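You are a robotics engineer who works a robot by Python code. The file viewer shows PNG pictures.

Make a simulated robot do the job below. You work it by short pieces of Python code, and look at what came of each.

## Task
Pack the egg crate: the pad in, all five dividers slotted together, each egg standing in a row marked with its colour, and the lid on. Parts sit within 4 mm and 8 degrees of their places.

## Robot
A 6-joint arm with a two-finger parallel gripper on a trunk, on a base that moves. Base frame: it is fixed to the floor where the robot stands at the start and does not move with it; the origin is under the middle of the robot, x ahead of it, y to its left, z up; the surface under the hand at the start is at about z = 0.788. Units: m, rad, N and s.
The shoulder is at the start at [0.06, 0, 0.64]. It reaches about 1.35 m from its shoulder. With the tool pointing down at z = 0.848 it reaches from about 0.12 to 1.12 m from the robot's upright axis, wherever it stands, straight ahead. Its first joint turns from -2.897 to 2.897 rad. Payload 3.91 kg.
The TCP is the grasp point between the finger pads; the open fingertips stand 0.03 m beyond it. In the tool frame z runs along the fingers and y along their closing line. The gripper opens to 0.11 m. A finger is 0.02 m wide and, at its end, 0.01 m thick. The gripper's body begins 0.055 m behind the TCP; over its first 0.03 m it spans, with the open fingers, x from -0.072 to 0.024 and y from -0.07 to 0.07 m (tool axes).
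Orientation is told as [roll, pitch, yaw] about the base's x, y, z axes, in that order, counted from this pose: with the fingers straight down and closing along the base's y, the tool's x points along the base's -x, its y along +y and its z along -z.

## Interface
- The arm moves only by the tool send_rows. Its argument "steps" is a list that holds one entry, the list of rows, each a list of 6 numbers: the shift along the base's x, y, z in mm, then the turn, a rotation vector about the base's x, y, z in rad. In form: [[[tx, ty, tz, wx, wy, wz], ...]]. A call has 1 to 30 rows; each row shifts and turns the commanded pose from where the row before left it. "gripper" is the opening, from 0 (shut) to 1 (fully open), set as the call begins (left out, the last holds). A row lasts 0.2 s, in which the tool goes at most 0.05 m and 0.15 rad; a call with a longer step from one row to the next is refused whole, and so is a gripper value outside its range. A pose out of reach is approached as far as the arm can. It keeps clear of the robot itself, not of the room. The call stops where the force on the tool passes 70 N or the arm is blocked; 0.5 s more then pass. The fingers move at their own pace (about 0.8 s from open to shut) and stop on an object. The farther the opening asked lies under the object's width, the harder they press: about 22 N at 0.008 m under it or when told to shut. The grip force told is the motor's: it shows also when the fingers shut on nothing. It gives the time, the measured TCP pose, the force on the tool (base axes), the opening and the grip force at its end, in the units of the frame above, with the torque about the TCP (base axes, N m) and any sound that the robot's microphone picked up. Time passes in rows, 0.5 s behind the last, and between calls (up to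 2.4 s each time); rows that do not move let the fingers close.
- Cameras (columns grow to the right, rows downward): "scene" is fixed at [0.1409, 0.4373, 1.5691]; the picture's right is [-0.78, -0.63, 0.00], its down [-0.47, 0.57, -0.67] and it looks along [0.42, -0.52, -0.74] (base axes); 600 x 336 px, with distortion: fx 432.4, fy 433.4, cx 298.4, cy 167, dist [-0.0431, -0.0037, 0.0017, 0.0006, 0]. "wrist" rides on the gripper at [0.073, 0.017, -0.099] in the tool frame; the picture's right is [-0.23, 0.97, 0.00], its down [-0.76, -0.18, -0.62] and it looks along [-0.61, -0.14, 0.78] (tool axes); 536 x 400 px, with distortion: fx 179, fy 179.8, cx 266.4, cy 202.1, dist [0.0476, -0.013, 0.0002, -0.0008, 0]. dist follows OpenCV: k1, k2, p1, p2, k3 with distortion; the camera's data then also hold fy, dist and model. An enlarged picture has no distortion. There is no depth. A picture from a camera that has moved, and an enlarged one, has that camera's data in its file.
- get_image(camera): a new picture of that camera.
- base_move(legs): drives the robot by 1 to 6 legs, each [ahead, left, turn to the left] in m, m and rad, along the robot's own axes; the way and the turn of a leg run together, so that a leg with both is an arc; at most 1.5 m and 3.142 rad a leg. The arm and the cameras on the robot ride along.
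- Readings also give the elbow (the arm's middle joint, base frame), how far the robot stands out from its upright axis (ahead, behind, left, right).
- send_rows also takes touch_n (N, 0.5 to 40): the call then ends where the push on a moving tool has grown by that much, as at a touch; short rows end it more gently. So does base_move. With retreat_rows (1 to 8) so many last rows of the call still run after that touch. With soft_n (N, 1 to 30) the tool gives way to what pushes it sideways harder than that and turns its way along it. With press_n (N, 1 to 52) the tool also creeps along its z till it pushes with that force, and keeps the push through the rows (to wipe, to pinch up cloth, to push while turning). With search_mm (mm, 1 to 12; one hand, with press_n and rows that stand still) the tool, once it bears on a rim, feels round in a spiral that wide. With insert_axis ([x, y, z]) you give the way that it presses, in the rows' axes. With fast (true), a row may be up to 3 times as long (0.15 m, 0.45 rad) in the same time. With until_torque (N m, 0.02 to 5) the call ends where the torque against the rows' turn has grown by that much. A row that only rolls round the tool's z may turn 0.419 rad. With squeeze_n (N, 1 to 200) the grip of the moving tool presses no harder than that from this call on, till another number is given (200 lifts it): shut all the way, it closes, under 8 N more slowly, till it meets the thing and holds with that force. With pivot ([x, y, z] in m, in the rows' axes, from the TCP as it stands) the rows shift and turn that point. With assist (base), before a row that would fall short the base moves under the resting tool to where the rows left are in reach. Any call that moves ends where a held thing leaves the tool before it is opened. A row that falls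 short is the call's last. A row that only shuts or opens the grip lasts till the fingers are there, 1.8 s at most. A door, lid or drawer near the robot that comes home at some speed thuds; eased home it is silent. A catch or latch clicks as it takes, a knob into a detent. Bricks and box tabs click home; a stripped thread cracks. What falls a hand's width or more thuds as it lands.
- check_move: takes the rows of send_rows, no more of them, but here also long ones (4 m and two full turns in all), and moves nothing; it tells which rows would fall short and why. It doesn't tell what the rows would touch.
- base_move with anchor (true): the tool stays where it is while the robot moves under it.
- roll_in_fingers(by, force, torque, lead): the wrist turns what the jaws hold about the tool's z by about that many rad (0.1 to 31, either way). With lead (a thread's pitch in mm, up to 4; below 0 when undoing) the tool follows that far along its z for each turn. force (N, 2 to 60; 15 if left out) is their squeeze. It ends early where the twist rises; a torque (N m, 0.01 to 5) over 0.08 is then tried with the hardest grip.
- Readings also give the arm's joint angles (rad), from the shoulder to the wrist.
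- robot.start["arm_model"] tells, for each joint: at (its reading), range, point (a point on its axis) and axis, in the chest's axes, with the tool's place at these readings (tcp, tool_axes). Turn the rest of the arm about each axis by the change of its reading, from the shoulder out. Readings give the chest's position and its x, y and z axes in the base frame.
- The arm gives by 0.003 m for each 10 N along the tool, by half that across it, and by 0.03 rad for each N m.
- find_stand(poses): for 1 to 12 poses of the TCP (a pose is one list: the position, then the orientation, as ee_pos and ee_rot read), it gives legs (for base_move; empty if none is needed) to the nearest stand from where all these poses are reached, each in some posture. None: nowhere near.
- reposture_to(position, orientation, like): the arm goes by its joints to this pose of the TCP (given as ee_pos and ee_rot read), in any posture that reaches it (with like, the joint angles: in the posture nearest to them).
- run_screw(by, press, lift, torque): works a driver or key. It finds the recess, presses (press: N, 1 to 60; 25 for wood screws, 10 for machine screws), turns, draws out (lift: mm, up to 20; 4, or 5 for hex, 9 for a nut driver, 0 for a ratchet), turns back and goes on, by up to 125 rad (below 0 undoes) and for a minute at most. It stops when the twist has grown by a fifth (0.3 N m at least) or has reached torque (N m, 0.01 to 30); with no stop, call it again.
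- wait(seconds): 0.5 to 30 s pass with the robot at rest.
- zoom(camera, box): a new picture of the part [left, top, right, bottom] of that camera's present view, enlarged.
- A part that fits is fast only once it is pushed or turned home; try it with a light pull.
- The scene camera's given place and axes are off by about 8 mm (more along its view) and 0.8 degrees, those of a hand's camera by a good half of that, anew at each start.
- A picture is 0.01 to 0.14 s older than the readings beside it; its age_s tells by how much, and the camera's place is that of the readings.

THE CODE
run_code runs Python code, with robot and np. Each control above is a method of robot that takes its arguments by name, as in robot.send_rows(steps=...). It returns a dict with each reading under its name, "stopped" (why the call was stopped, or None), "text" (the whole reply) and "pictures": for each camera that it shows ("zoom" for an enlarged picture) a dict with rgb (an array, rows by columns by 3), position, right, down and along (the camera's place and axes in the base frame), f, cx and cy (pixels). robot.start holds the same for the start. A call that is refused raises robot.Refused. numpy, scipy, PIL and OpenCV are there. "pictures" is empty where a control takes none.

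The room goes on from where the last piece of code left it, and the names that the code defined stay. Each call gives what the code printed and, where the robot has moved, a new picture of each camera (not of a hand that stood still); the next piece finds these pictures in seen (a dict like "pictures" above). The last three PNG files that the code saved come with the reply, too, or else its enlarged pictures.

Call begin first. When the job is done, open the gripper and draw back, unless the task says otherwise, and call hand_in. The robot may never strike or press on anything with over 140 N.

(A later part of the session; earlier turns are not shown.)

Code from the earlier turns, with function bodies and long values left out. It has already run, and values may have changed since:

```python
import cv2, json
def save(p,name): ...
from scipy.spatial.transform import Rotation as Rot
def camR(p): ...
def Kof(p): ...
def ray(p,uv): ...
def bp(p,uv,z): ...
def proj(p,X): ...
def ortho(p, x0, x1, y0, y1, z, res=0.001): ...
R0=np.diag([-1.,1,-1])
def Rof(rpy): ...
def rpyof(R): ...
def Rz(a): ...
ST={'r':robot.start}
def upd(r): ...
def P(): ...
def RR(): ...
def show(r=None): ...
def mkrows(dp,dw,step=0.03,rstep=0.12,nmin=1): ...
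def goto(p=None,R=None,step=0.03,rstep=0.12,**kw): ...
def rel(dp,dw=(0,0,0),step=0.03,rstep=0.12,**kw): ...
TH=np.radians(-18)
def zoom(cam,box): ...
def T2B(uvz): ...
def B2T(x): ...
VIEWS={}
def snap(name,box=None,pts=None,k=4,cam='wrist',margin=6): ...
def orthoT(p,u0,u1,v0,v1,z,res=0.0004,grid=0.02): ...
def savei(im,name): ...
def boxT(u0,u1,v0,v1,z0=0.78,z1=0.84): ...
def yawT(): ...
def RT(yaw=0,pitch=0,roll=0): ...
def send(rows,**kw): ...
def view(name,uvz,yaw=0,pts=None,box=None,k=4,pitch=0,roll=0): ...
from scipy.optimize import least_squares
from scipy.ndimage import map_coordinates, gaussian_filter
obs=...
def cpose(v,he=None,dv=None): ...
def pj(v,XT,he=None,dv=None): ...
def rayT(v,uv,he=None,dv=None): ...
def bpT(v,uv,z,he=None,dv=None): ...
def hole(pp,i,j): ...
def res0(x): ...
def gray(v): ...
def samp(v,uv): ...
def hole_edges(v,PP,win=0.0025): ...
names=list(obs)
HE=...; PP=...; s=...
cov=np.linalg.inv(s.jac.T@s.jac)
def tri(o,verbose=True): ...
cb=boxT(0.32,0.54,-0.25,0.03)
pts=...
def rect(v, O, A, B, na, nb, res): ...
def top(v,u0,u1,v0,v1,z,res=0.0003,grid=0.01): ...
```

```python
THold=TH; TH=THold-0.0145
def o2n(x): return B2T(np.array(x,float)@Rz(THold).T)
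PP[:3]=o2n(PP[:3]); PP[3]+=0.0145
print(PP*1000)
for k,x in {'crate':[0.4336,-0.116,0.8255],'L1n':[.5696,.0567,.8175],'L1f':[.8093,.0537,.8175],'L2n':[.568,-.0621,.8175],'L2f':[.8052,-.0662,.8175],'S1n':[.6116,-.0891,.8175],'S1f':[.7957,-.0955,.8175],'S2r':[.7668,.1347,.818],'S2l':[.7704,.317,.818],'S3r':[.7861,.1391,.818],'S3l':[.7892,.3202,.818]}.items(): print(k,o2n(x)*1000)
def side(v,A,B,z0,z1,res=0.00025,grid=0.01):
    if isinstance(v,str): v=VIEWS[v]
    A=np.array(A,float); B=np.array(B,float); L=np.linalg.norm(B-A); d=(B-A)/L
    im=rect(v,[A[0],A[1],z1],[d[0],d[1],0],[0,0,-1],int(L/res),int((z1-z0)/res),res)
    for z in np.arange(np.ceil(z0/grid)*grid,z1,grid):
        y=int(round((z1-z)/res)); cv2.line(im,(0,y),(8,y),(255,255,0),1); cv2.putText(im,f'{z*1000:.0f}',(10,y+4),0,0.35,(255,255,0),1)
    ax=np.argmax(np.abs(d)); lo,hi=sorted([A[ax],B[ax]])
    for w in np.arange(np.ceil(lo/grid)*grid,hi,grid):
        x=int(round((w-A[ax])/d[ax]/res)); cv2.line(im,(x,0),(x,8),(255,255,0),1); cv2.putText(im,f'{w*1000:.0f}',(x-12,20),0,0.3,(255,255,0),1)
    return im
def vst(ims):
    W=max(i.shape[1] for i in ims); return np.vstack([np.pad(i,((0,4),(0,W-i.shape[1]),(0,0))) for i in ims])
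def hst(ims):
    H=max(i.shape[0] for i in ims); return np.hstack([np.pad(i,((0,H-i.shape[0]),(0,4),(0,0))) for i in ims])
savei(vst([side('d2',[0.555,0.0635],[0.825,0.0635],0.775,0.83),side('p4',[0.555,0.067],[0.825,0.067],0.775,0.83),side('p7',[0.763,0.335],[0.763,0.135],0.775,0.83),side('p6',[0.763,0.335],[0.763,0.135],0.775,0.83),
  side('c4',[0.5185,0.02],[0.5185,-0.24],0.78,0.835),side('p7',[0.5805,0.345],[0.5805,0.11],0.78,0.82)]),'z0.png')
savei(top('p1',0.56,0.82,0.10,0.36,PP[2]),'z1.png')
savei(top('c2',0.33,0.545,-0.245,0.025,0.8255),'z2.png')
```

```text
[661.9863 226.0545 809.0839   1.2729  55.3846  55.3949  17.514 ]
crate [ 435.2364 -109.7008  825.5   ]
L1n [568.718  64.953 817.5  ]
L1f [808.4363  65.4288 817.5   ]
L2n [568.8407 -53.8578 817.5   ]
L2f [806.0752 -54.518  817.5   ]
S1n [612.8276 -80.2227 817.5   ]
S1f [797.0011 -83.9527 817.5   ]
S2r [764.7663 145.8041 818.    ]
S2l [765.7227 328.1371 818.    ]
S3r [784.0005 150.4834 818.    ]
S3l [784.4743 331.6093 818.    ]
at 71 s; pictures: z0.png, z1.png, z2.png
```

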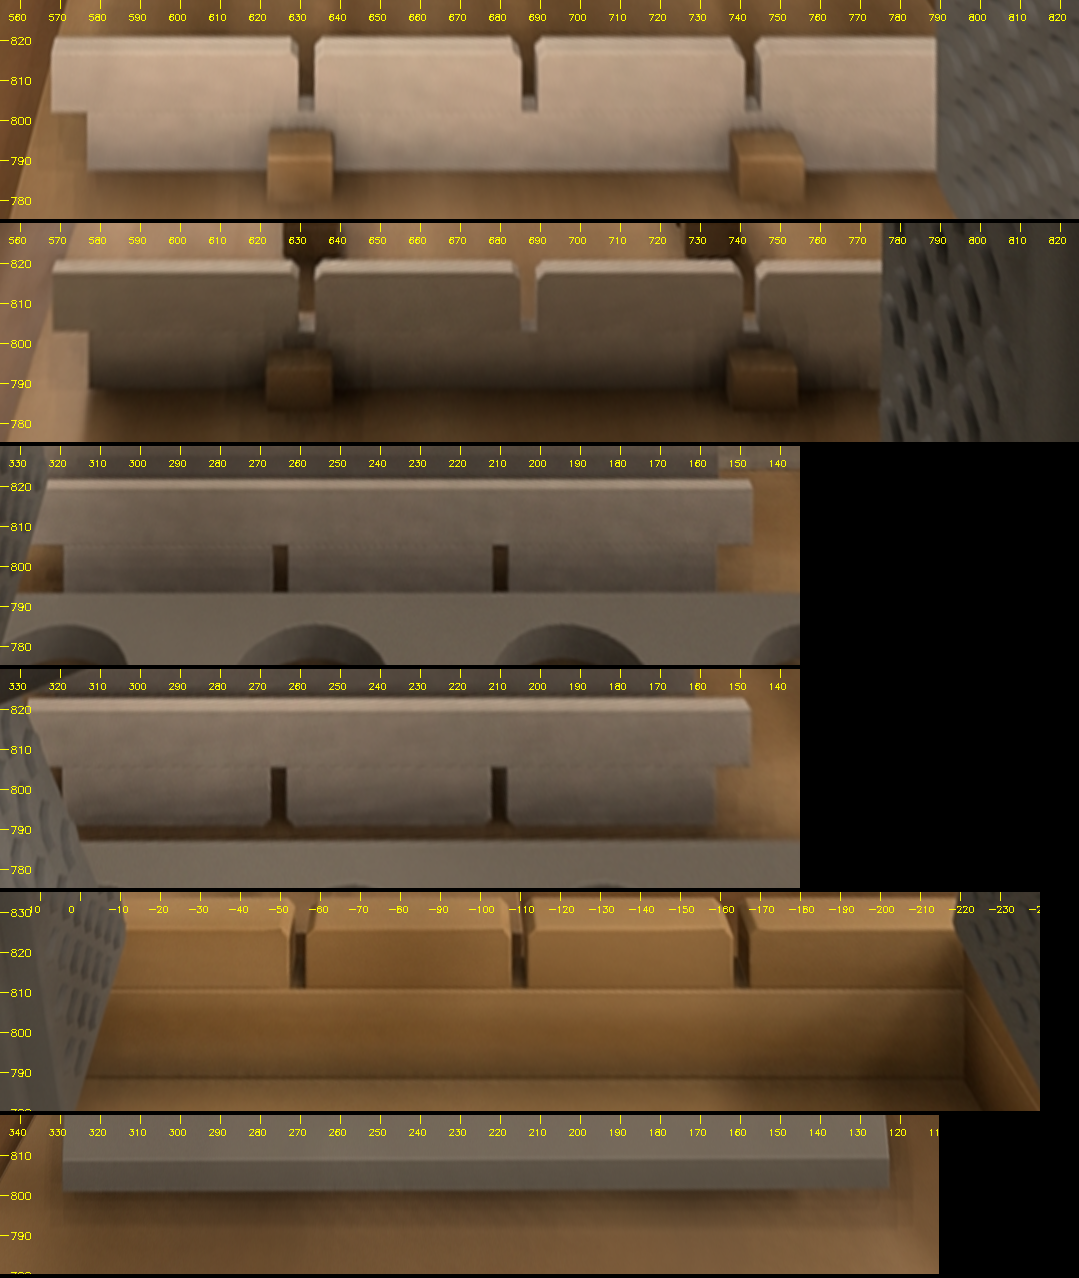

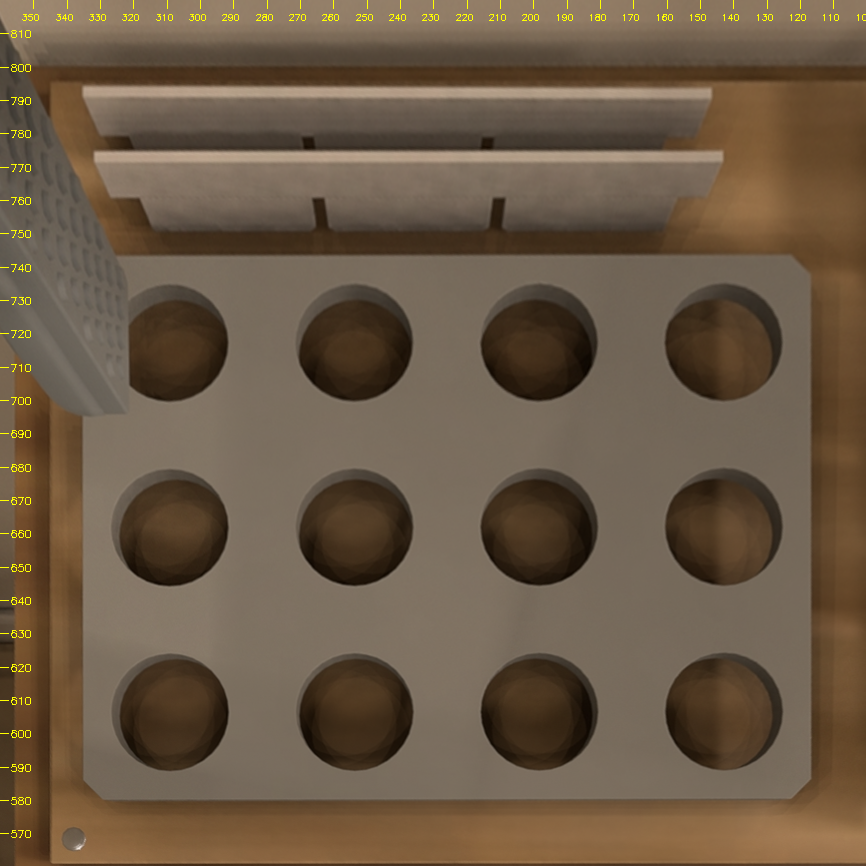

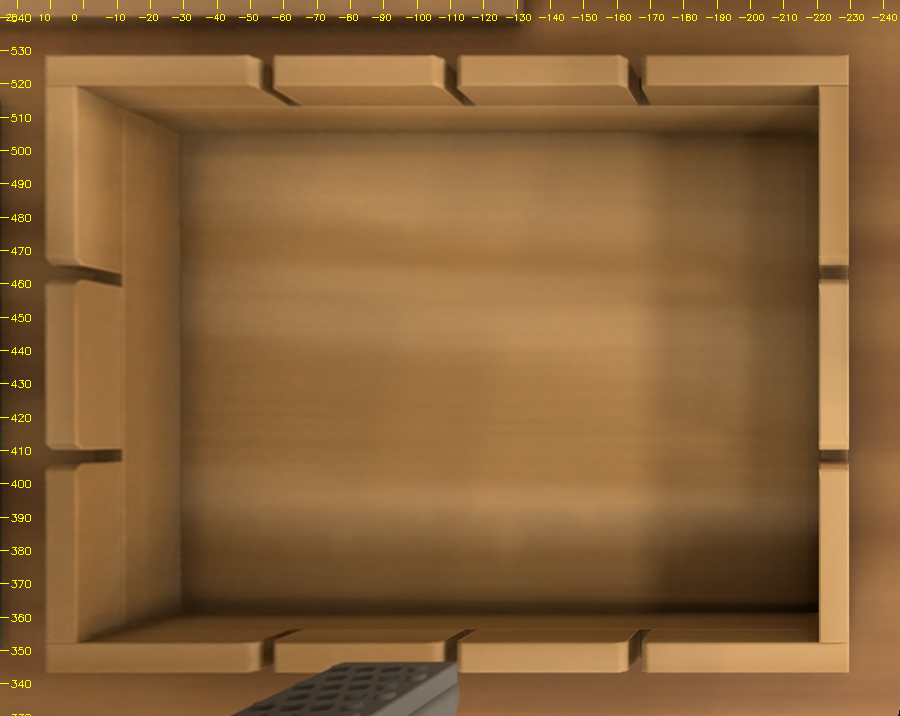

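```python
Rs=[];ts=[]
for n,v in VIEWS.items():
    p,R=v['ee']; Rs.append(R.T@camR(v)); ts.append(R.T@(v['position']-p))
print(np.array(ts).mean(0),np.array(ts).std(0))
RCT=Rot.from_matrix(np.array(Rs)).mean().as_matrix(); TCT=np.array(ts).mean(0); print(RCT)
print((Rot.from_matrix(np.array(Rs))*Rot.from_matrix(RCT).inv()).as_rotvec().std(0))
def toolpose(v):
    R=camR(v)@RCT.T; return np.array(v['position'])-R@TCT,R
def camtool(he=None):
    he=HE if he is None else he
    return TCT+RCT@he[:3], RCT@Rot.from_rotvec(he[3:6]).as_matrix()
def pjt(v,X):
    c,R=camtool(); Xc=(np.array(X,float).reshape(-1,3)-c)@R
    return Xc[:,:2]/Xc[:,2:]*v['f']*(1+HE[6])+[v['cx'],v['cy']]
def bpt(v,uv,ax,val):
    c,R=camtool(); uv=np.array(uv,float).reshape(-1,2)
    d=np.c_[(uv-[v['cx'],v['cy']])/(v['f']*(1+HE[6])),np.ones(len(uv))]@R.T
    return c+d*((val-c[ax])/d[:,ax])[:,None]
def rectt(v,O,A,B,na,nb,res):
    X,Y=np.meshgrid(np.arange(na),np.arange(nb))
    Q=np.array(O)+X.reshape(-1,1)*res*np.array(A)+Y.reshape(-1,1)*res*np.array(B)
    uv=pjt(v,Q).reshape(nb,na,2).astype(np.float32)
    return cv2.remap(v['rgb'],uv[...,0],uv[...,1],cv2.INTER_CUBIC)
print('wall/floor p3',bpT(VIEWS['p3'],[[0,372],[225,338]],0.0),bpT(VIEWS['p3'],[[0,372],[225,338]],0.08))
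print('table edge p4',bpT(VIEWS['p4'],[[1110,10],[962,675]],0.782))
print('table edge d3',bpT(VIEWS['d3'],[[1090,10],[988,590]],0.782))
print('table edge p2',bpT(VIEWS['p2'],[[20,15],[538,882]],0.782))
goto(T2B([0.45,-0.05,1.0]),RT(0)); upd(robot.wait(seconds=0.5))
v=snap('g_open',box=[80,130,480,330],k=3); save(v,'z0.png')
print(np.array(toolpose(v)[0]),P())
upd(robot.send_rows(steps=[[[0]*6]*3],gripper=0.15)); upd(robot.wait(seconds=0.5)); show()
v=snap('g_15',box=[80,130,480,330],k=3); save(v,'z1.png')
sv=snap('s_g',pts=T2B([[0.36,-0.14,0.96],[0.58,0.03,1.2],[0.36,0.03,0.96],[0.58,-0.14,1.2]]),k=4,cam='scene'); save(sv,'z2.png')
```

```text
[ 0.0734  0.0176 -0.0986] [0.001  0.001  0.0006]
[[-0.2268 -0.7618 -0.6069]
 [ 0.9739 -0.1775 -0.1412]
 [-0.0002 -0.6231  0.7822]]
[0.0011 0.0015 0.0014]
wall/floor p3 [[0.8762 1.4611 0.    ]
 [0.8421 1.143  0.    ]] [[0.8644 1.3583 0.08  ]
 [0.8328 1.064  0.08  ]]
table edge p4 [[0.8234 0.3292 0.782 ]
 [0.8254 0.1196 0.782 ]]
table edge d3 [[ 0.8211  0.1049  0.782 ]
 [ 0.8246 -0.0718  0.782 ]]
table edge p2 [[0.825  0.022  0.782 ]
 [0.8239 0.3653 0.782 ]]
[ 0.4112 -0.1912  0.9998] [ 0.4111 -0.1914  1.0007]
t 74.9 pos [0.4115, -0.1914, 0.9991] rot [-0.004, 0.002, -0.33] F [-0.9, 0.1, 0.1] T [0.0, -0.02, -0.04] w 0.017 ff 0.0 stop None
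    mean force [-0.25, 0.16, -0.16]
at 75 s; pictures: scene, wrist, z0.png, z1.png, z2.png
```

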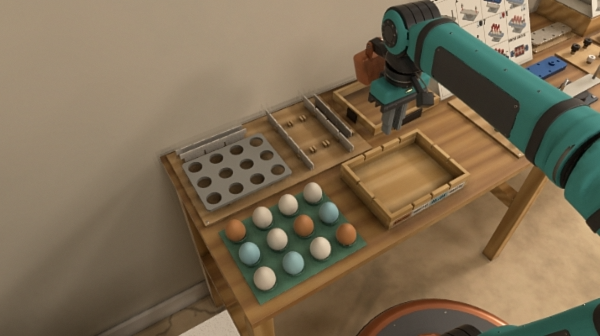

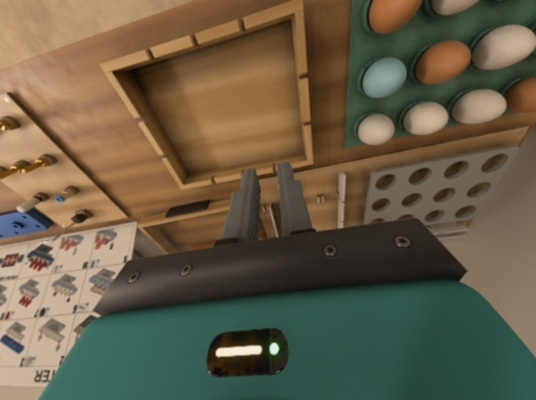

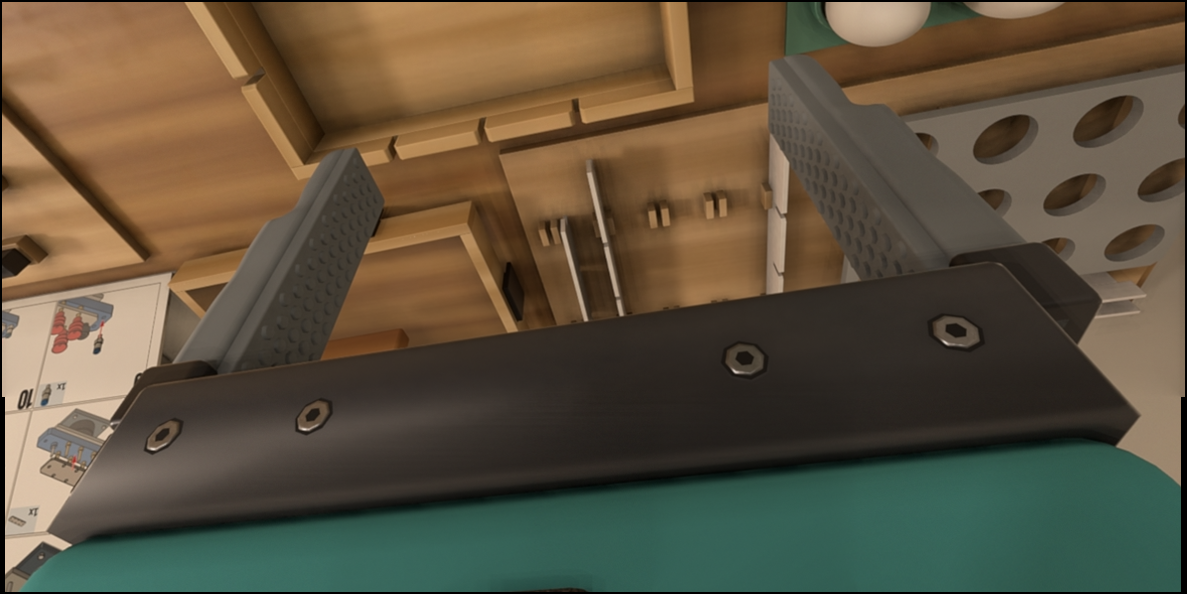

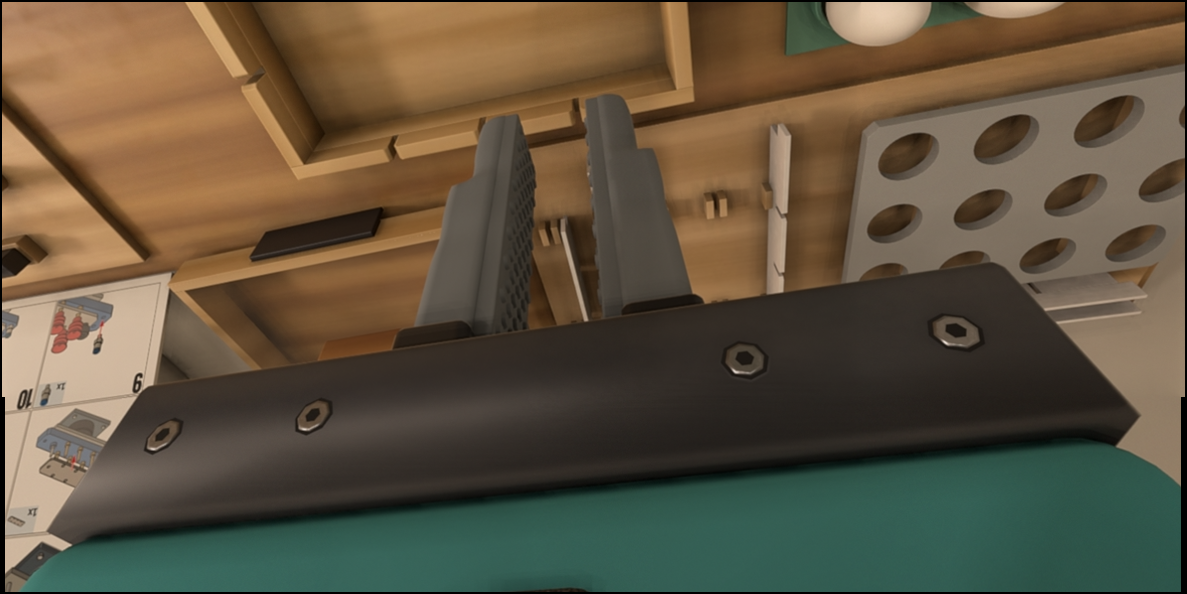

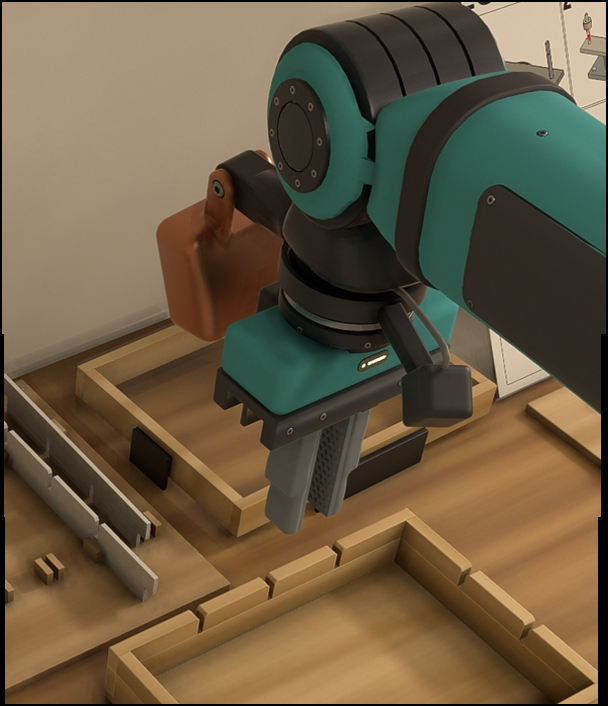

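```python
g=robot.get_image(camera='wrist'); print(g['text']); print(toolpose(g['pictures']['wrist'])[0],P())
CMD={'p':P().copy(),'R':RR().copy()}
def send(rows,**kw):
    r=None
    for i in range(0,len(rows),30):
        r=upd(robot.send_rows(steps=[rows[i:i+30]],**kw))
        for w in rows[i:i+30]:
            CMD['p']=CMD['p']+np.array(w[:3])/1000; CMD['R']=Rot.from_rotvec(w[3:]).as_matrix()@CMD['R']
        ex=[k for k in r if k not in robot.start and k not in ("joints allow a turn about the tool's z of",'mean force')]
        for k in ex: print('   >>',k,r[k])
        if r['stopped']: 
            print('STOP',r['stopped']); break
    return r
def err(): return np.r_[B2T(P()-CMD['p'])*1000,B2T(Rot.from_matrix(RR()@CMD['R'].T).as_rotvec())*1000]
for d in [[0.02,0,0],[0,0.02,0],[0,0,-0.02],[-0.02,0,0],[0,-0.02,0],[0,0,0.02],[0.001,0,0],[0.001,0,0],[0.001,0,0],[-0.003,0,0],[0,0,0],[0,0,0]]:
    rel(T2B(d)); e1=err(); upd(robot.wait(seconds=1)); e2=err()
    g=robot.get_image(camera='wrist'); pc,Rc=toolpose(g['pictures']['wrist'])
    print(d,e1.round(1),e2.round(1),(B2T(pc-CMD['p'])*1000).round(1),(B2T(Rot.from_matrix(Rc@CMD['R'].T).as_rotvec())*1000).round(1))
```

```text
taken
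[ 0.4122 -0.1919  0.9997] [ 0.4115 -0.1914  0.9991]
[0.02, 0, 0] [-0.5 -0.7  1.6  0.  -0.   3. ] [-0.2 -0.7  1.5 -0.   0.   2. ] [-0.8 -0.7  1.3] [-0.1 -1.7  1.7]
[0, 0.02, 0] [-0.4 -1.2 -0.6  5.  -3.   3. ] [-0.5 -1.  -0.5  6.  -5.   5. ] [-1.1 -1.5  1. ] [ 3.  -5.6  3.1]
[0, 0, -0.02] [-1.8 -2.   0.6  6.  -5.   5. ] [-1.8 -1.9  0.5  6.  -5.   5. ] [-2.1 -0.8 -0.6] [ 4.7 -2.9  3.4]
[-0.02, 0, 0] [-0.9 -1.6 -0.4  6.  -7.   5. ] [-1.2 -1.6 -0.4  6.  -5.   5. ] [-1.4 -0.6 -0.7] [ 5.3 -4.2  3. ]
[0, -0.02, 0] [-1.2 -1.6 -0.4  7.  -5.   2. ] [-1.5 -1.7 -0.3  5.  -5.   4. ] [-2.4 -2.8 -0.9] [ 5.1 -4.6  1.5]
[0, 0, 0.02] [-1.5 -1.7 -0.7  5.  -5.   4. ] [-2.  -1.1  0.1  5.  -5.   4. ] [-0.3 -1.7  2.2] [ 4.6 -5.6  1.7]
[0.001, 0, 0] [-3.  -1.1  0.1  5.  -5.   4. ] [-2.1 -1.7  0.8  5.  -5.   4. ] [-1.3 -1.2  0.2] [ 4.5 -3.5  1.6]
[0.001, 0, 0] [-3.  -1.7  0.8  5.  -5.   4. ] [-1.4 -1.6 -0.5  5.  -5.   4. ] [-1.  -1.   0.9] [ 5.1 -4.7  3.7]
[0.001, 0, 0] [-2.3 -1.7 -0.4  5.  -5.   4. ] [-2.6 -0.4  1.2  5.  -5.   4. ] [-0.5 -1.9  0.4] [ 5.4 -4.7  1.4]
[-0.003, 0, 0] [-1.9 -0.9  0.   5.  -5.   4. ] [-2.  -0.8 -0.1  5.  -5.   4. ] [-1.4 -1.2  0.3] [ 5.  -4.7  2.3]
[0, 0, 0] [-2.  -0.8 -0.1  5.  -5.   4. ] [-2.  -0.8 -0.1  5.  -5.   4. ] [-1.4 -1.2  0.3] [ 5.  -4.7  2.3]
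[0, 0, 0] [-2.  -0.8 -0.1  5.  -5.   4. ] [-2.  -0.8 -0.1  5.  -5.   4. ] [-1.4 -1.2  0.3] [ 5.  -4.7  2.3]
at 94 s; pictures: scene, wrist
```

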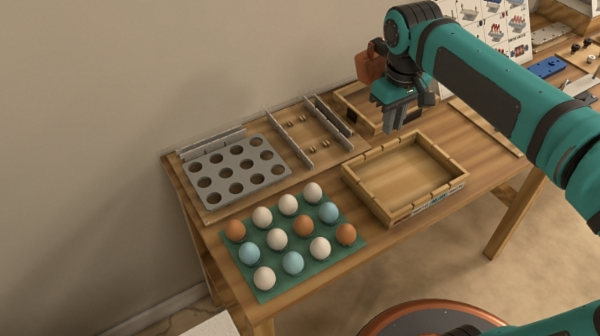

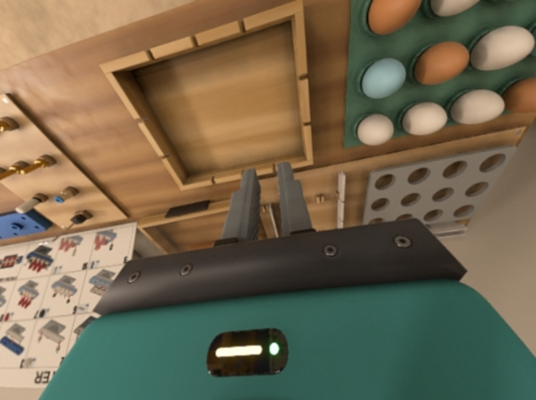

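```python
def grid_lines(im,xs,ys,col=(255,0,0)):
    im=im.copy()
    for x in xs: cv2.line(im,(int(round(x)),0),(int(round(x)),im.shape[0]),col,1)
    for y in ys: cv2.line(im,(0,int(round(y))),(im.shape[1],int(round(y))),col,1)
    return im
res=0.00015
ims=[]
for n,w in (('g_open',0.055),('g_15',0.00825)):
    im=rectt(VIEWS[n],[0.01,-0.08,-0.03],[0,1,0],[0,0,1],int(0.16/res),int(0.07/res),res)
    ims.append(grid_lines(im,[(0.08+s*q)/res for s in (-1,1) for q in (w,w+0.01)],[0.03/res,0.06/res]))
savei(vst(ims),'z0.png')
ims=[]
for s in (-1,1):
    im=rectt(VIEWS['g_open'],[-0.02,s*0.055,-0.03],[1,0,0],[0,0,1],int(0.04/0.0001),int(0.07/0.0001),0.0001)
    ims.append(grid_lines(im,[100,300],[300,600]))
savei(hst(ims),'z1.png')
print(bpt(VIEWS['g_open'],[[143,386],[48,530],[1004,264],[1140,416]],0,0.024))
```

```text
[[ 0.024  -0.0522 -0.0556]
 [ 0.024  -0.0517 -0.0738]
 [ 0.024   0.0542 -0.0562]
 [ 0.024   0.0539 -0.0738]]
at 94 s; pictures: z0.png, z1.png
```

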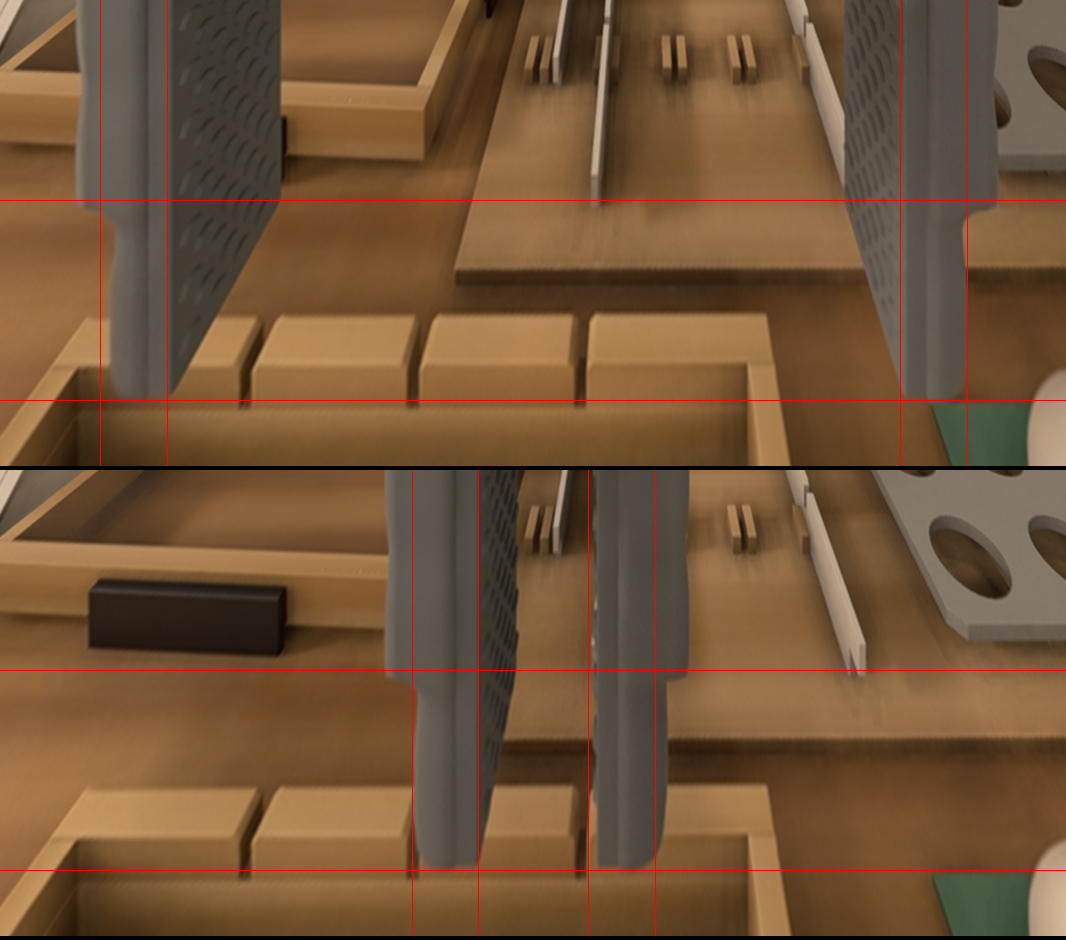

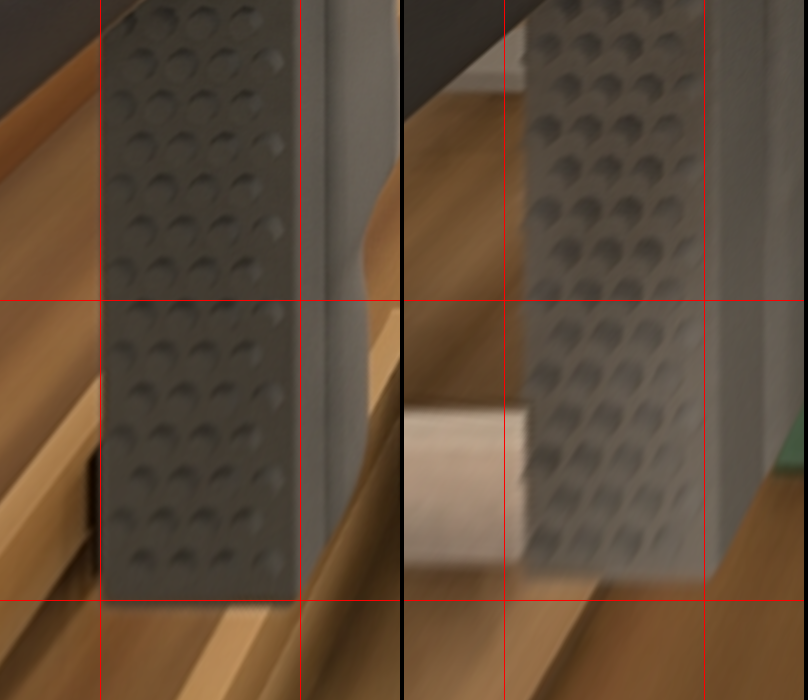

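```python
def boxpts(lo,hi): return np.array([[x,y,z] for x in (lo[0],hi[0]) for y in (lo[1],hi[1]) for z in (lo[2],hi[2])])
def gmask(v,w=None,extra=[]):
    H,W=v['rgb'].shape[:2]; m=np.zeros((H,W),np.uint8)
    if v.get('cam')=='scene': return m
    w=v.get('w',0.11) if w is None else w; h=w/2
    bx=[((-0.012,s*h-0.002 if s>0 else -h-0.016,-0.06),(0.012,h+0.016 if s>0 else -h+0.002,0.032)) for s in (-1,1)]
    bx+=[((-0.014,h-0.002 if s>0 else -h-0.02,-0.06),(0.014,h+0.02 if s>0 else -h+0.002,-0.035)) for s in (-1,1)]
    bx+=[((-0.025,-0.058,-0.11),(0.026,0.058,-0.054))]+list(extra)
    for lo,hi in bx:
        uv=pjt(v,boxpts(lo,hi)); cv2.fillConvexPoly(m,cv2.convexHull(np.clip(uv,-2e4,2e4).astype(np.int32)),1)
    m[v['rgb'].max(2)==0]=1
    return cv2.dilate(m,np.ones((9,9),np.uint8))
def find_edges(v,segs,win=5,mask=None,step=0.003,thr=2.0,pjf=None):
    pjf=pjf or pj
    H,W=v['rgb'].shape[:2]; out=[]
    for k,(A,B) in enumerate(segs):
        A=np.array(A,float);B=np.array(B,float); n=max(2,int(np.linalg.norm(B-A)/step)); t=(np.arange(n)+0.5)/n
        uv=pjf(v,A+np.outer(t,B-A)); d=uv[-1]-uv[0]; d/=np.linalg.norm(d)+1e-9; nr=np.array([-d[1],d[0]])
        s=np.arange(-win-1,win+1.01,0.25)
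        for q,tt in zip(uv,t):
            if not(win+3<q[0]<W-win-3 and win+3<q[1]<H-win-3): continue
            if mask is not None and mask[int(q[1]),int(q[0])]: continue
            prof=np.mean([samp(v,q+np.outer(s,nr)+o*d) for o in (-2,-1,0,1,2)],0)
            g=np.linalg.norm(np.gradient(gaussian_filter(prof,(1.5,0)),axis=0),axis=1)*4
            i=4+np.argmax(g[4:-4])
            if g[i]<thr or i==4 or i==len(g)-5: continue
            lo,hi=max(i-4,0),min(i+5,len(g)); ww=np.clip(g[lo:hi]-0.5*g[i],0,None)
            out.append((k,*(q+nr*(ww*s[lo:hi]).sum()/ww.sum())))
    return np.array(out).reshape(-1,3)
def edge_res(v,segs,E,pjf=None,**kw):
    if len(E)==0: return np.zeros(0)
    pjf=pjf or pj
    S=np.array(segs,float); a=pjf(v,S[:,0],**kw); b=pjf(v,S[:,1],**kw); k=E[:,0].astype(int)
    d=b-a; d/=np.linalg.norm(d,axis=1,keepdims=True); q=E[:,1:]-a[k]
    return d[k,0]*q[:,1]-d[k,1]*q[:,0]
def draw(v,segs,E=None,col=(0,255,0),im=None,pjf=None):
    pjf=pjf or pj
    im=v['rgb'].copy() if im is None else im
    for A,B in segs:
        a,b=pjf(v,[A,B]); cv2.line(im,tuple((a*16).astype(int)),tuple((b*16).astype(int)),col,1,cv2.LINE_AA,4)
    if E is not None:
        for e in E: cv2.circle(im,(int(round(e[1])),int(round(e[2]))),1,(255,0,0),-1)
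    return im
def place(c,yaw,segs):
    S=np.array(segs,float); return S@Rz(yaw).T+np.array(c)
PITCH=0.0555
def crate_segs(cp,inner=True,outer=True):
    hu,hv,w=cp[4:7]; S=[]
    for o in ([w] if outer else [])+([0] if inner else []):
        for s in (-1,1):
            for j in range(4): S.append([[s*(hu+o),(j-2)*PITCH+0.006,0],[s*(hu+o),(j-1)*PITCH-0.006,0]])
            for i in range(3): S.append([[(i-1.5)*PITCH+0.006,s*(hv+o),0],[(i-0.5)*PITCH-0.006,s*(hv+o),0]])
    return place(cp[:3],cp[3],S)
CP=np.array([0.43524,-0.1097,0.8255,0,0.0834,0.1112,0.009])
FT=np.array([[-0.01,-0.055,0.03],[0.01,-0.055,0.03],[-0.01,0.055,0.03],[0.01,0.055,0.03]])*[0.975,1,1]
if 'FTuv' not in globals():
    FTuv=pjt(VIEWS['g_open'],[[-0.0098,-0.055,0.0305],[0.0097,-0.055,0.0305],[-0.0076,0.055,0.028],[0.0111,0.055,0.028]])
    RAILuv=np.array([[143,386],[48,530],[1004,264],[1140,416]],float)
VIEWS['g_15']['w']=0.017
cn=['c1','c2','c3','c4','g_open']; pn=names; alln=pn+cn
def pjt_he(v,X,he):
    c,R=camtool(he); Xc=(np.array(X,float).reshape(-1,3)-c)@R
    return Xc[:,:2]/Xc[:,2:]*v['f']*(1+he[6])+[v['cx'],v['cy']]
for it in range(3):
    EP={n:hole_edges(VIEWS[n],PP,0.0015) for n in pn}
    EC={n:find_edges(VIEWS[n],crate_segs(CP),win=[6,3,2][it],mask=gmask(VIEWS[n])) for n in cn}
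    def res2(x):
        pp=x[:7]; he=x[7:14]; cp=x[14:21]; out=[]; cs=crate_segs(cp)
        HC=np.array([[hole(pp,i,j) for j in range(4)] for i in range(3)])
        for k,n in enumerate(alln):
            dv=x[25+6*k:31+6*k]
            if n in pn:
                e=EP[n]; X=bpT(VIEWS[n],e[:,2:],pp[2],he,dv)
                out.append((np.linalg.norm(X-HC[e[:,0].astype(int),e[:,1].astype(int)],axis=1)-pp[6])/0.0003)
            else: out.append(edge_res(VIEWS[n],cs,EC[n],he=he,dv=dv)/1.0)
            out.append(dv/np.r_[[0.0006]*3,[0.001]*3])
        out.append(he[6:]/0.001)
        out.append((pjt_he(VIEWS['g_open'],FT,he)-FTuv).ravel()/1.0)
        ry,z1,z2,rx=x[21:25]
        out.append((pjt_he(VIEWS['g_open'],[[rx,-ry,z1],[rx,-ry,z2],[rx,ry,z1],[rx,ry,z2]],he)-RAILuv).ravel()/3.0)
        out.append([(rx-0.024)/0.001,(pp[4]-pp[5])/1e-5])
        return np.concatenate(out)
    x0=np.r_[PP,HE,CP,0.053,-0.056,-0.074,0.024,np.concatenate([VIEWS[n].get('dv',np.zeros(6)) for n in alln])]
    s=least_squares(res2,x0,x_scale=0.001,loss='soft_l1',f_scale=1.5)
    PP=s.x[:7]; HE=s.x[7:14]; CP=s.x[14:21]
    for k,n in enumerate(alln): VIEWS[n]['dv']=s.x[25+6*k:31+6*k]
    print({n:(len(EC[n]),round(float(np.median(np.abs(edge_res(VIEWS[n],crate_segs(CP),EC[n])))),2)) for n in cn})
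print('PP',PP*1000,'\nHE',HE*1000,'\nCP',CP*1000,s.x[21:25]*1000)
print((pjt(VIEWS['g_open'],FT)-FTuv).ravel())
for n in alln: print(n,VIEWS[n]['dv']*1000)
cov=np.linalg.inv(s.jac.T@s.jac); print(np.sqrt(np.diag(cov))[:21]*1000)
savei(draw(VIEWS['c2'],crate_segs(CP),EC['c2']),'z0.png')
```

```text
{'c1': (332, 0.16), 'c2': (365, 0.19), 'c3': (332, 0.2), 'c4': (324, 0.34), 'g_open': (158, 0.17)}
{'c1': (332, 0.2), 'c2': (364, 0.21), 'c3': (314, 0.22), 'c4': (324, 0.32), 'g_open': (160, 0.21)}
{'c1': (331, 0.2), 'c2': (364, 0.21), 'c3': (315, 0.23), 'c4': (324, 0.32), 'g_open': (159, 0.2)}
PP [661.8007 225.7264 810.1501   1.2209  55.0645  55.0651  17.4101] 
HE [-1.3296 -0.0727  0.6103 -2.8099 -3.7638 -4.9047  1.0116] 
CP [ 435.1252 -109.901   826.8905    0.5755   82.8026  110.5794    8.8422] [ 54.8608 -54.3207 -72.6396  21.8012]
[-0.0052 -0.1671 -0.2002 -0.5561 -0.1992  1.7629 -0.1903  0.0087]
p1 [ 0.1107 -0.6236 -0.8086 -0.5005 -0.433   1.1708]
p2 [-0.4112 -0.2898 -0.0443  0.0234 -0.2889 -1.0331]
p3 [ 0.1886  0.4362 -0.2103  0.2556 -1.6453 -0.2159]
p4 [ 0.5205 -0.7417  1.1617  0.095  -0.3185 -0.773 ]
p5 [ 0.3696  0.7768 -0.2956  0.4332 -1.1322  1.435 ]
p6 [-0.4086 -0.1948 -0.1336  0.4139  0.1612  0.5225]
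p7 [-0.3682  0.738   0.6992  2.2604  0.3919 -0.4815]
c1 [ 0.9264  0.1893  0.1201 -0.572  -0.7517 -0.1834]
c2 [-0.92   -0.2175 -0.4885  0.6327  0.7247  0.0457]
c3 [ 0.318  -0.4879  0.0437 -0.4511 -0.1383  0.4204]
c4 [ 0.066   0.3815  0.2557 -0.3013  0.3373 -0.3137]
g_open [-0.403   0.1046  0.0207 -0.4122  0.6376  0.5341]
[0.3298 0.3137 0.6971 1.6798 0.1534 0.1533 0.0489 0.2142 0.1724 0.3532 0.4246 1.1881 1.2646 0.6101 0.3997 0.3302 0.8318 1.7338 0.2903 0.3836 0.0346]
at 94 s; pictures: z0.png
```

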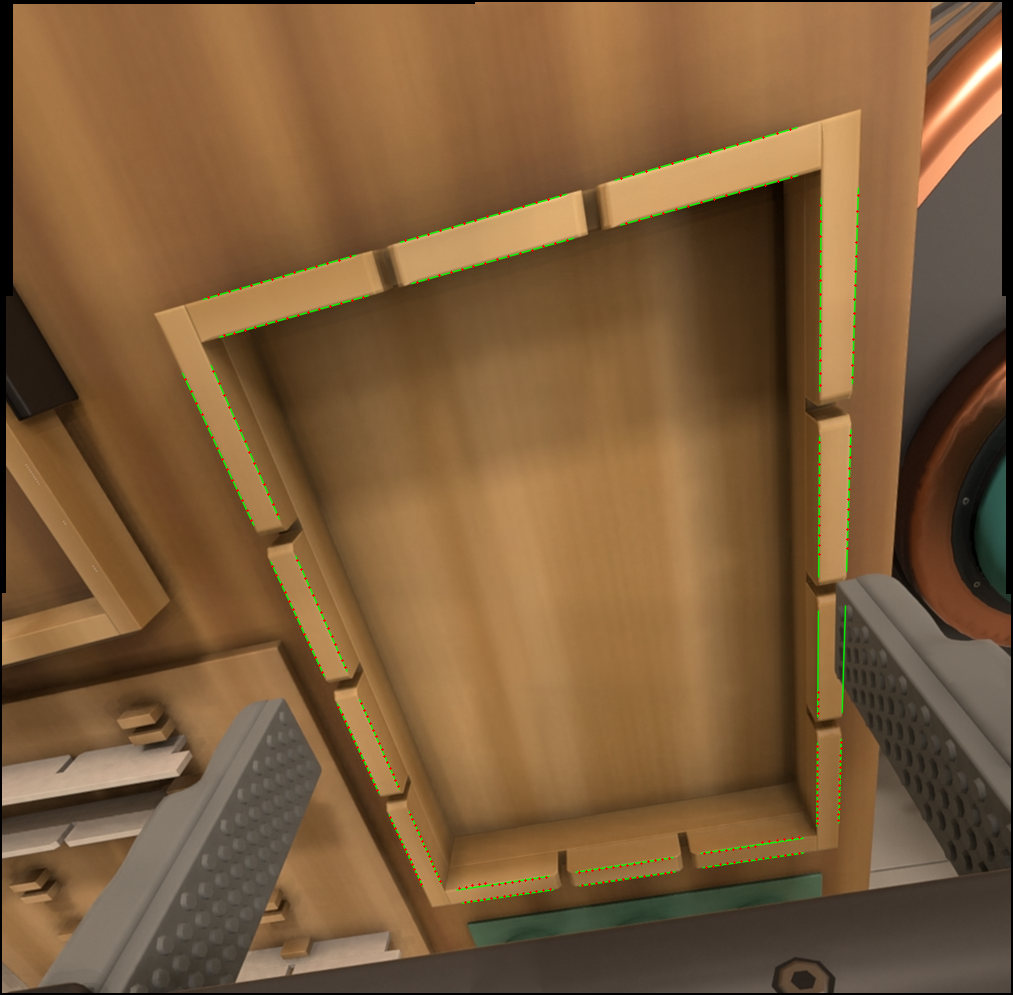

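```python
PITCH=0.055
EST={'p':B2T(P()),'R':RR().copy(),'var':0.0006**2}
def meas(): return B2T(P())
def send(rows,**kw):
    r=None
    for i in range(0,len(rows),30):
        part=rows[i:i+30]
        r=upd(robot.send_rows(steps=[part],**kw))
        d=np.sum([w[:3] for w in part],0)/1000; dw=np.sum([np.linalg.norm(w[3:]) for w in part])
        EST['p']=EST['p']+B2T(d); EST['var']+=(0.0001+0.01*np.linalg.norm(d)+0.003*dw)**2
        odd=np.linalg.norm(EST['p']-meas())>0.004
        if r['stopped'] or odd or any(k in kw for k in ('press_n','soft_n')):
            if odd and not r['stopped']: print('   (off by',((meas()-EST['p'])*1000).round(1),')')
            EST['p']=meas(); EST['var']=0.0007**2
        elif np.linalg.norm(d)>0.004 or dw>0.01:
            K=EST['var']/(EST['var']+0.0008**2); EST['p']=EST['p']+K*(meas()-EST['p']); EST['var']*=(1-K)
        EST['R']=RR().copy()
        ex=[k for k in r if k not in robot.start and k not in ("joints allow a turn about the tool's z of",'mean force')]
        for k in ex: print('   >>',k,r[k])
        if r['stopped']: 
            print('STOP',r['stopped']); break
    return r
def mv(p=None,R=None,step=0.025,rstep=0.1,still=1,**kw):
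    if R is not None:
        y1=np.degrees((rpyof(R)[2]-TH+np.pi)%(2*np.pi)-np.pi)
        assert abs(y1-yawT())<150,'turn in two steps'
    dp=np.zeros(3) if p is None else T2B(np.array(p,float)-EST['p'])
    dw=np.zeros(3) if R is None else Rot.from_matrix(R@EST['R'].T).as_rotvec()
    return send(mkrows(dp,dw,step,rstep)+[[0.]*6]*still,**kw)
def mvr(d,w=(0,0,0),step=0.025,rstep=0.1,still=1,**kw):
    return send(mkrows(T2B(d),T2B(w),step,rstep)+[[0.]*6]*still,**kw)
def grip(w,n=3,**kw):
    return send([[0.]*6]*n,gripper=float(w/0.11),**kw)
def st(tag=''):
    r=ST['r']; print(tag,'est',(EST['p']*1000).round(1),'meas',(meas()*1000).round(1),'rpyT',(Rot.from_matrix(Rz(-TH)@RR()@R0.T).as_euler('xyz')*1000).round(0),'F',B2T(r.get('mean force',r['contact_force'])).round(1),'Tq',B2T(r['wrist_torque']).round(2),'w',r['grip_width'],'ff',r['finger_force'])
def truepose(v):
    c,R,f=cpose(v); ct,Rt=camtool(); Rtool=R@Rt.T
    return B2T(c-Rtool@ct),Rtool
def rpyT(R): return Rot.from_matrix(Rz(-TH)@R@R0.T).as_euler('xyz')
PRI=np.r_[[0.0008]*3,[0.0012]*3]
def loc_pad(v):
    v['dv']=np.zeros(6); m=gmask(v)
    HC=np.array([[hole(PP,i,j) for j in range(4)] for i in range(3)])
    for win in (0.003,0.0012):
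        e=hole_edges(v,PP,win); e=e[m[e[:,3].astype(int),e[:,2].astype(int)]==0]
        f=lambda dv: np.r_[(np.linalg.norm(bpT(v,e[:,2:],PP[2],None,dv)-HC[e[:,0].astype(int),e[:,1].astype(int)],axis=1)-PP[6])/0.0003,dv/PRI]
        s=least_squares(f,v['dv'],x_scale=0.001,loss='soft_l1'); v['dv']=s.x
    print('loc_pad n',len(e),'med',np.median(np.abs(s.fun[:-6]))*0.3,'dv',(s.x*1000).round(1))
    return truepose(v)
def loc_crate(v,extra=[],segs=None,wins=(10,4,2)):
    v['dv']=np.zeros(6); m=gmask(v,extra=extra); segs=crate_segs(CP) if segs is None else segs
    for win in wins:
        E=find_edges(v,segs,win=win,mask=m)
        s=least_squares(lambda dv: np.r_[edge_res(v,segs,E,dv=dv)/1.0,dv/PRI],v['dv'],x_scale=0.001,loss='cauchy'); v['dv']=s.x
    v['E']=E
    print('loc_crate n',len(E),'med px',np.median(np.abs(s.fun[:-6])).round(2),'dv',(s.x*1000).round(1))
    return truepose(v)
def setest(pr):
    EST['p']=pr[0].copy(); EST['R']=pr[1].copy(); EST['var']=0.0002**2
    print('true',(pr[0]*1000).round(1),(rpyT(pr[1])*1000).round(1))
_snap=snap
def snap(name,**kw):
    v=_snap(name,**kw); v['w']=ST['r']['grip_width']; return v
mv([0.60,0.2257,0.96],RT(0),gripper=0.045/0.11)
mv([PP[0],PP[1],0.875],RT(np.degrees(PP[3])),step=0.02,still=3); st()
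v=snap('pk',box=[40,0,500,260],k=3); setest(loc_pad(v)); save(v,'z0.png')
```

```text
est [663.2 224.4 874.5] meas [663.6 224.  874.4] rpyT [0. 1. 1.] F [ 0.5  0.  -0.2] Tq [-0.01 -0.03  0.02] w 0.0445 ff 0.0
loc_pad n 233 med 0.049415894669693074 dv [-1.4  0.9  2.6 -0.6  0.3  0.9]
true [662.5 224.8 876.1] [0.3 1.3 0.5]
at 99 s; pictures: scene, wrist, z0.png
```

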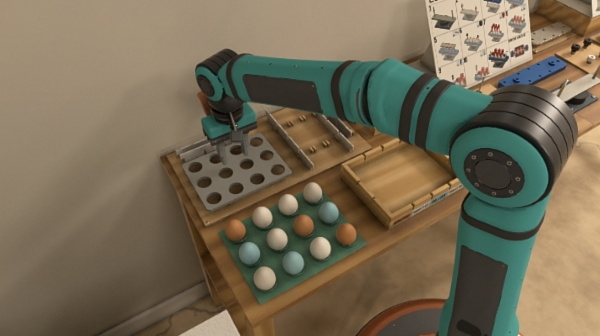

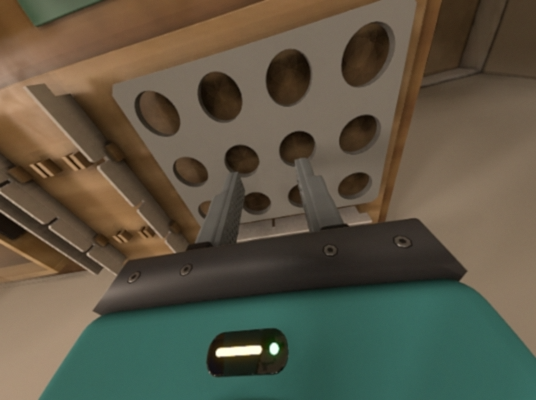

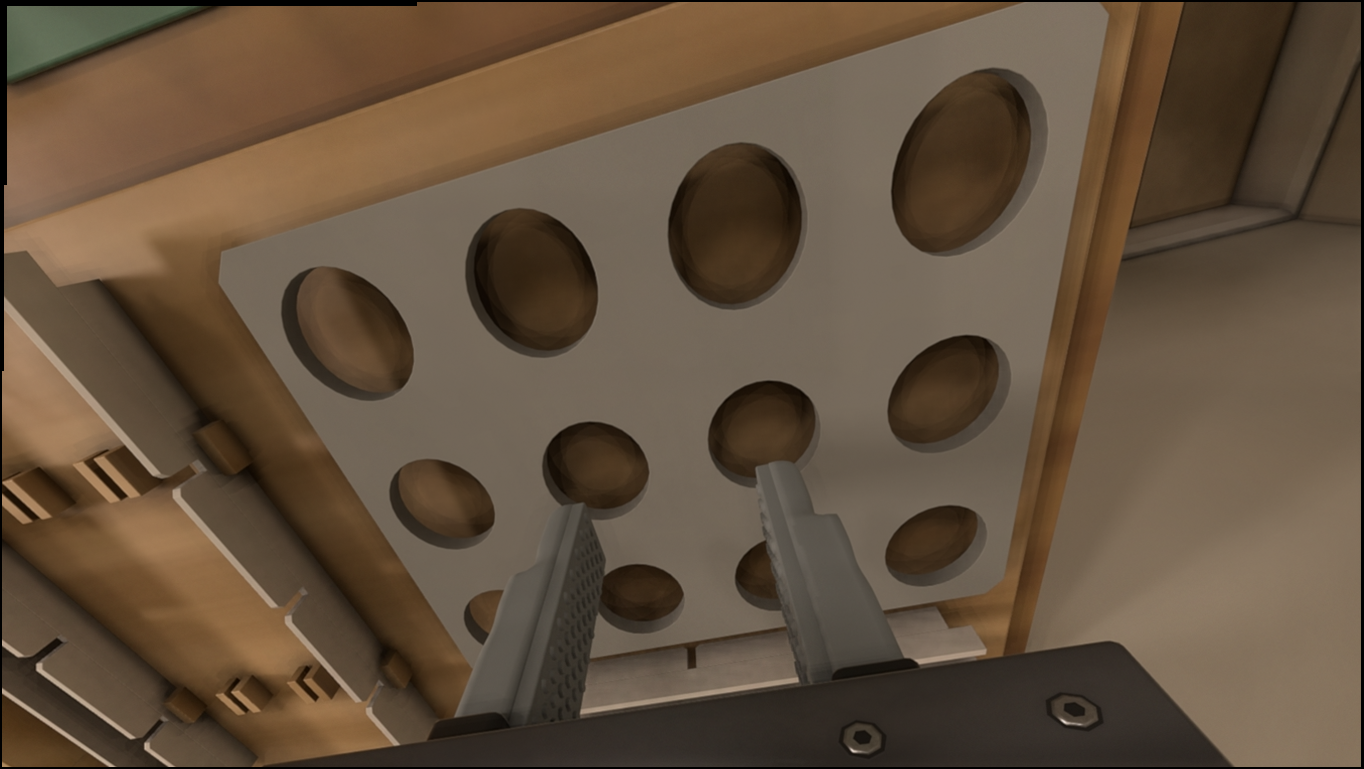

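```python
mv([PP[0],PP[1],0.850],step=0.01); st()
mv([PP[0],PP[1],0.832],step=0.004,touch_n=4); st()
v=snap('pk2',box=[40,0,500,260],k=3); setest(loc_pad(v))
grip(0.0,n=8,squeeze_n=18); st()
v=snap('pk3',box=[40,0,500,260],k=3); print(loc_pad(v)[0]); save(v,'z0.png')
```

```text
est [662.1 226.  849.6] meas [663.2 227.  847.9] rpyT [0. 1. 1.] F [ 0.4 -0.1 -0.4] Tq [-0.    0.01  0.01] w 0.0445 ff 0.1
 est [661.7 225.5 831.6] meas [661.5 224.6 830.3] rpyT [-0.  3.  1.] F [-0.9 -0.3  1.1] Tq [-0.02  0.    0.02] w 0.0445 ff 0.0
loc_pad n 181 med 0.060964182463752604 dv [-2.2 -0.4  2.4 -0.5 -0.4 -0.4]
true [660.7 225.2 833.1] [-0.2  2.7  0.6]
 est [660.7 225.2 833.1] meas [661.7 224.9 830. ] rpyT [-2.  5.  2.] F [ 0.1 -0.   0.2] Tq [0.   0.   0.02] w 0.0248 ff 16.7
loc_pad n 183 med 0.065843798219372 dv [-0.2  0.6  2.4 -0.6 -1.1  0.7]
[0.662  0.2257 0.8326]
at 104 s; pictures: scene, wrist, z0.png
```

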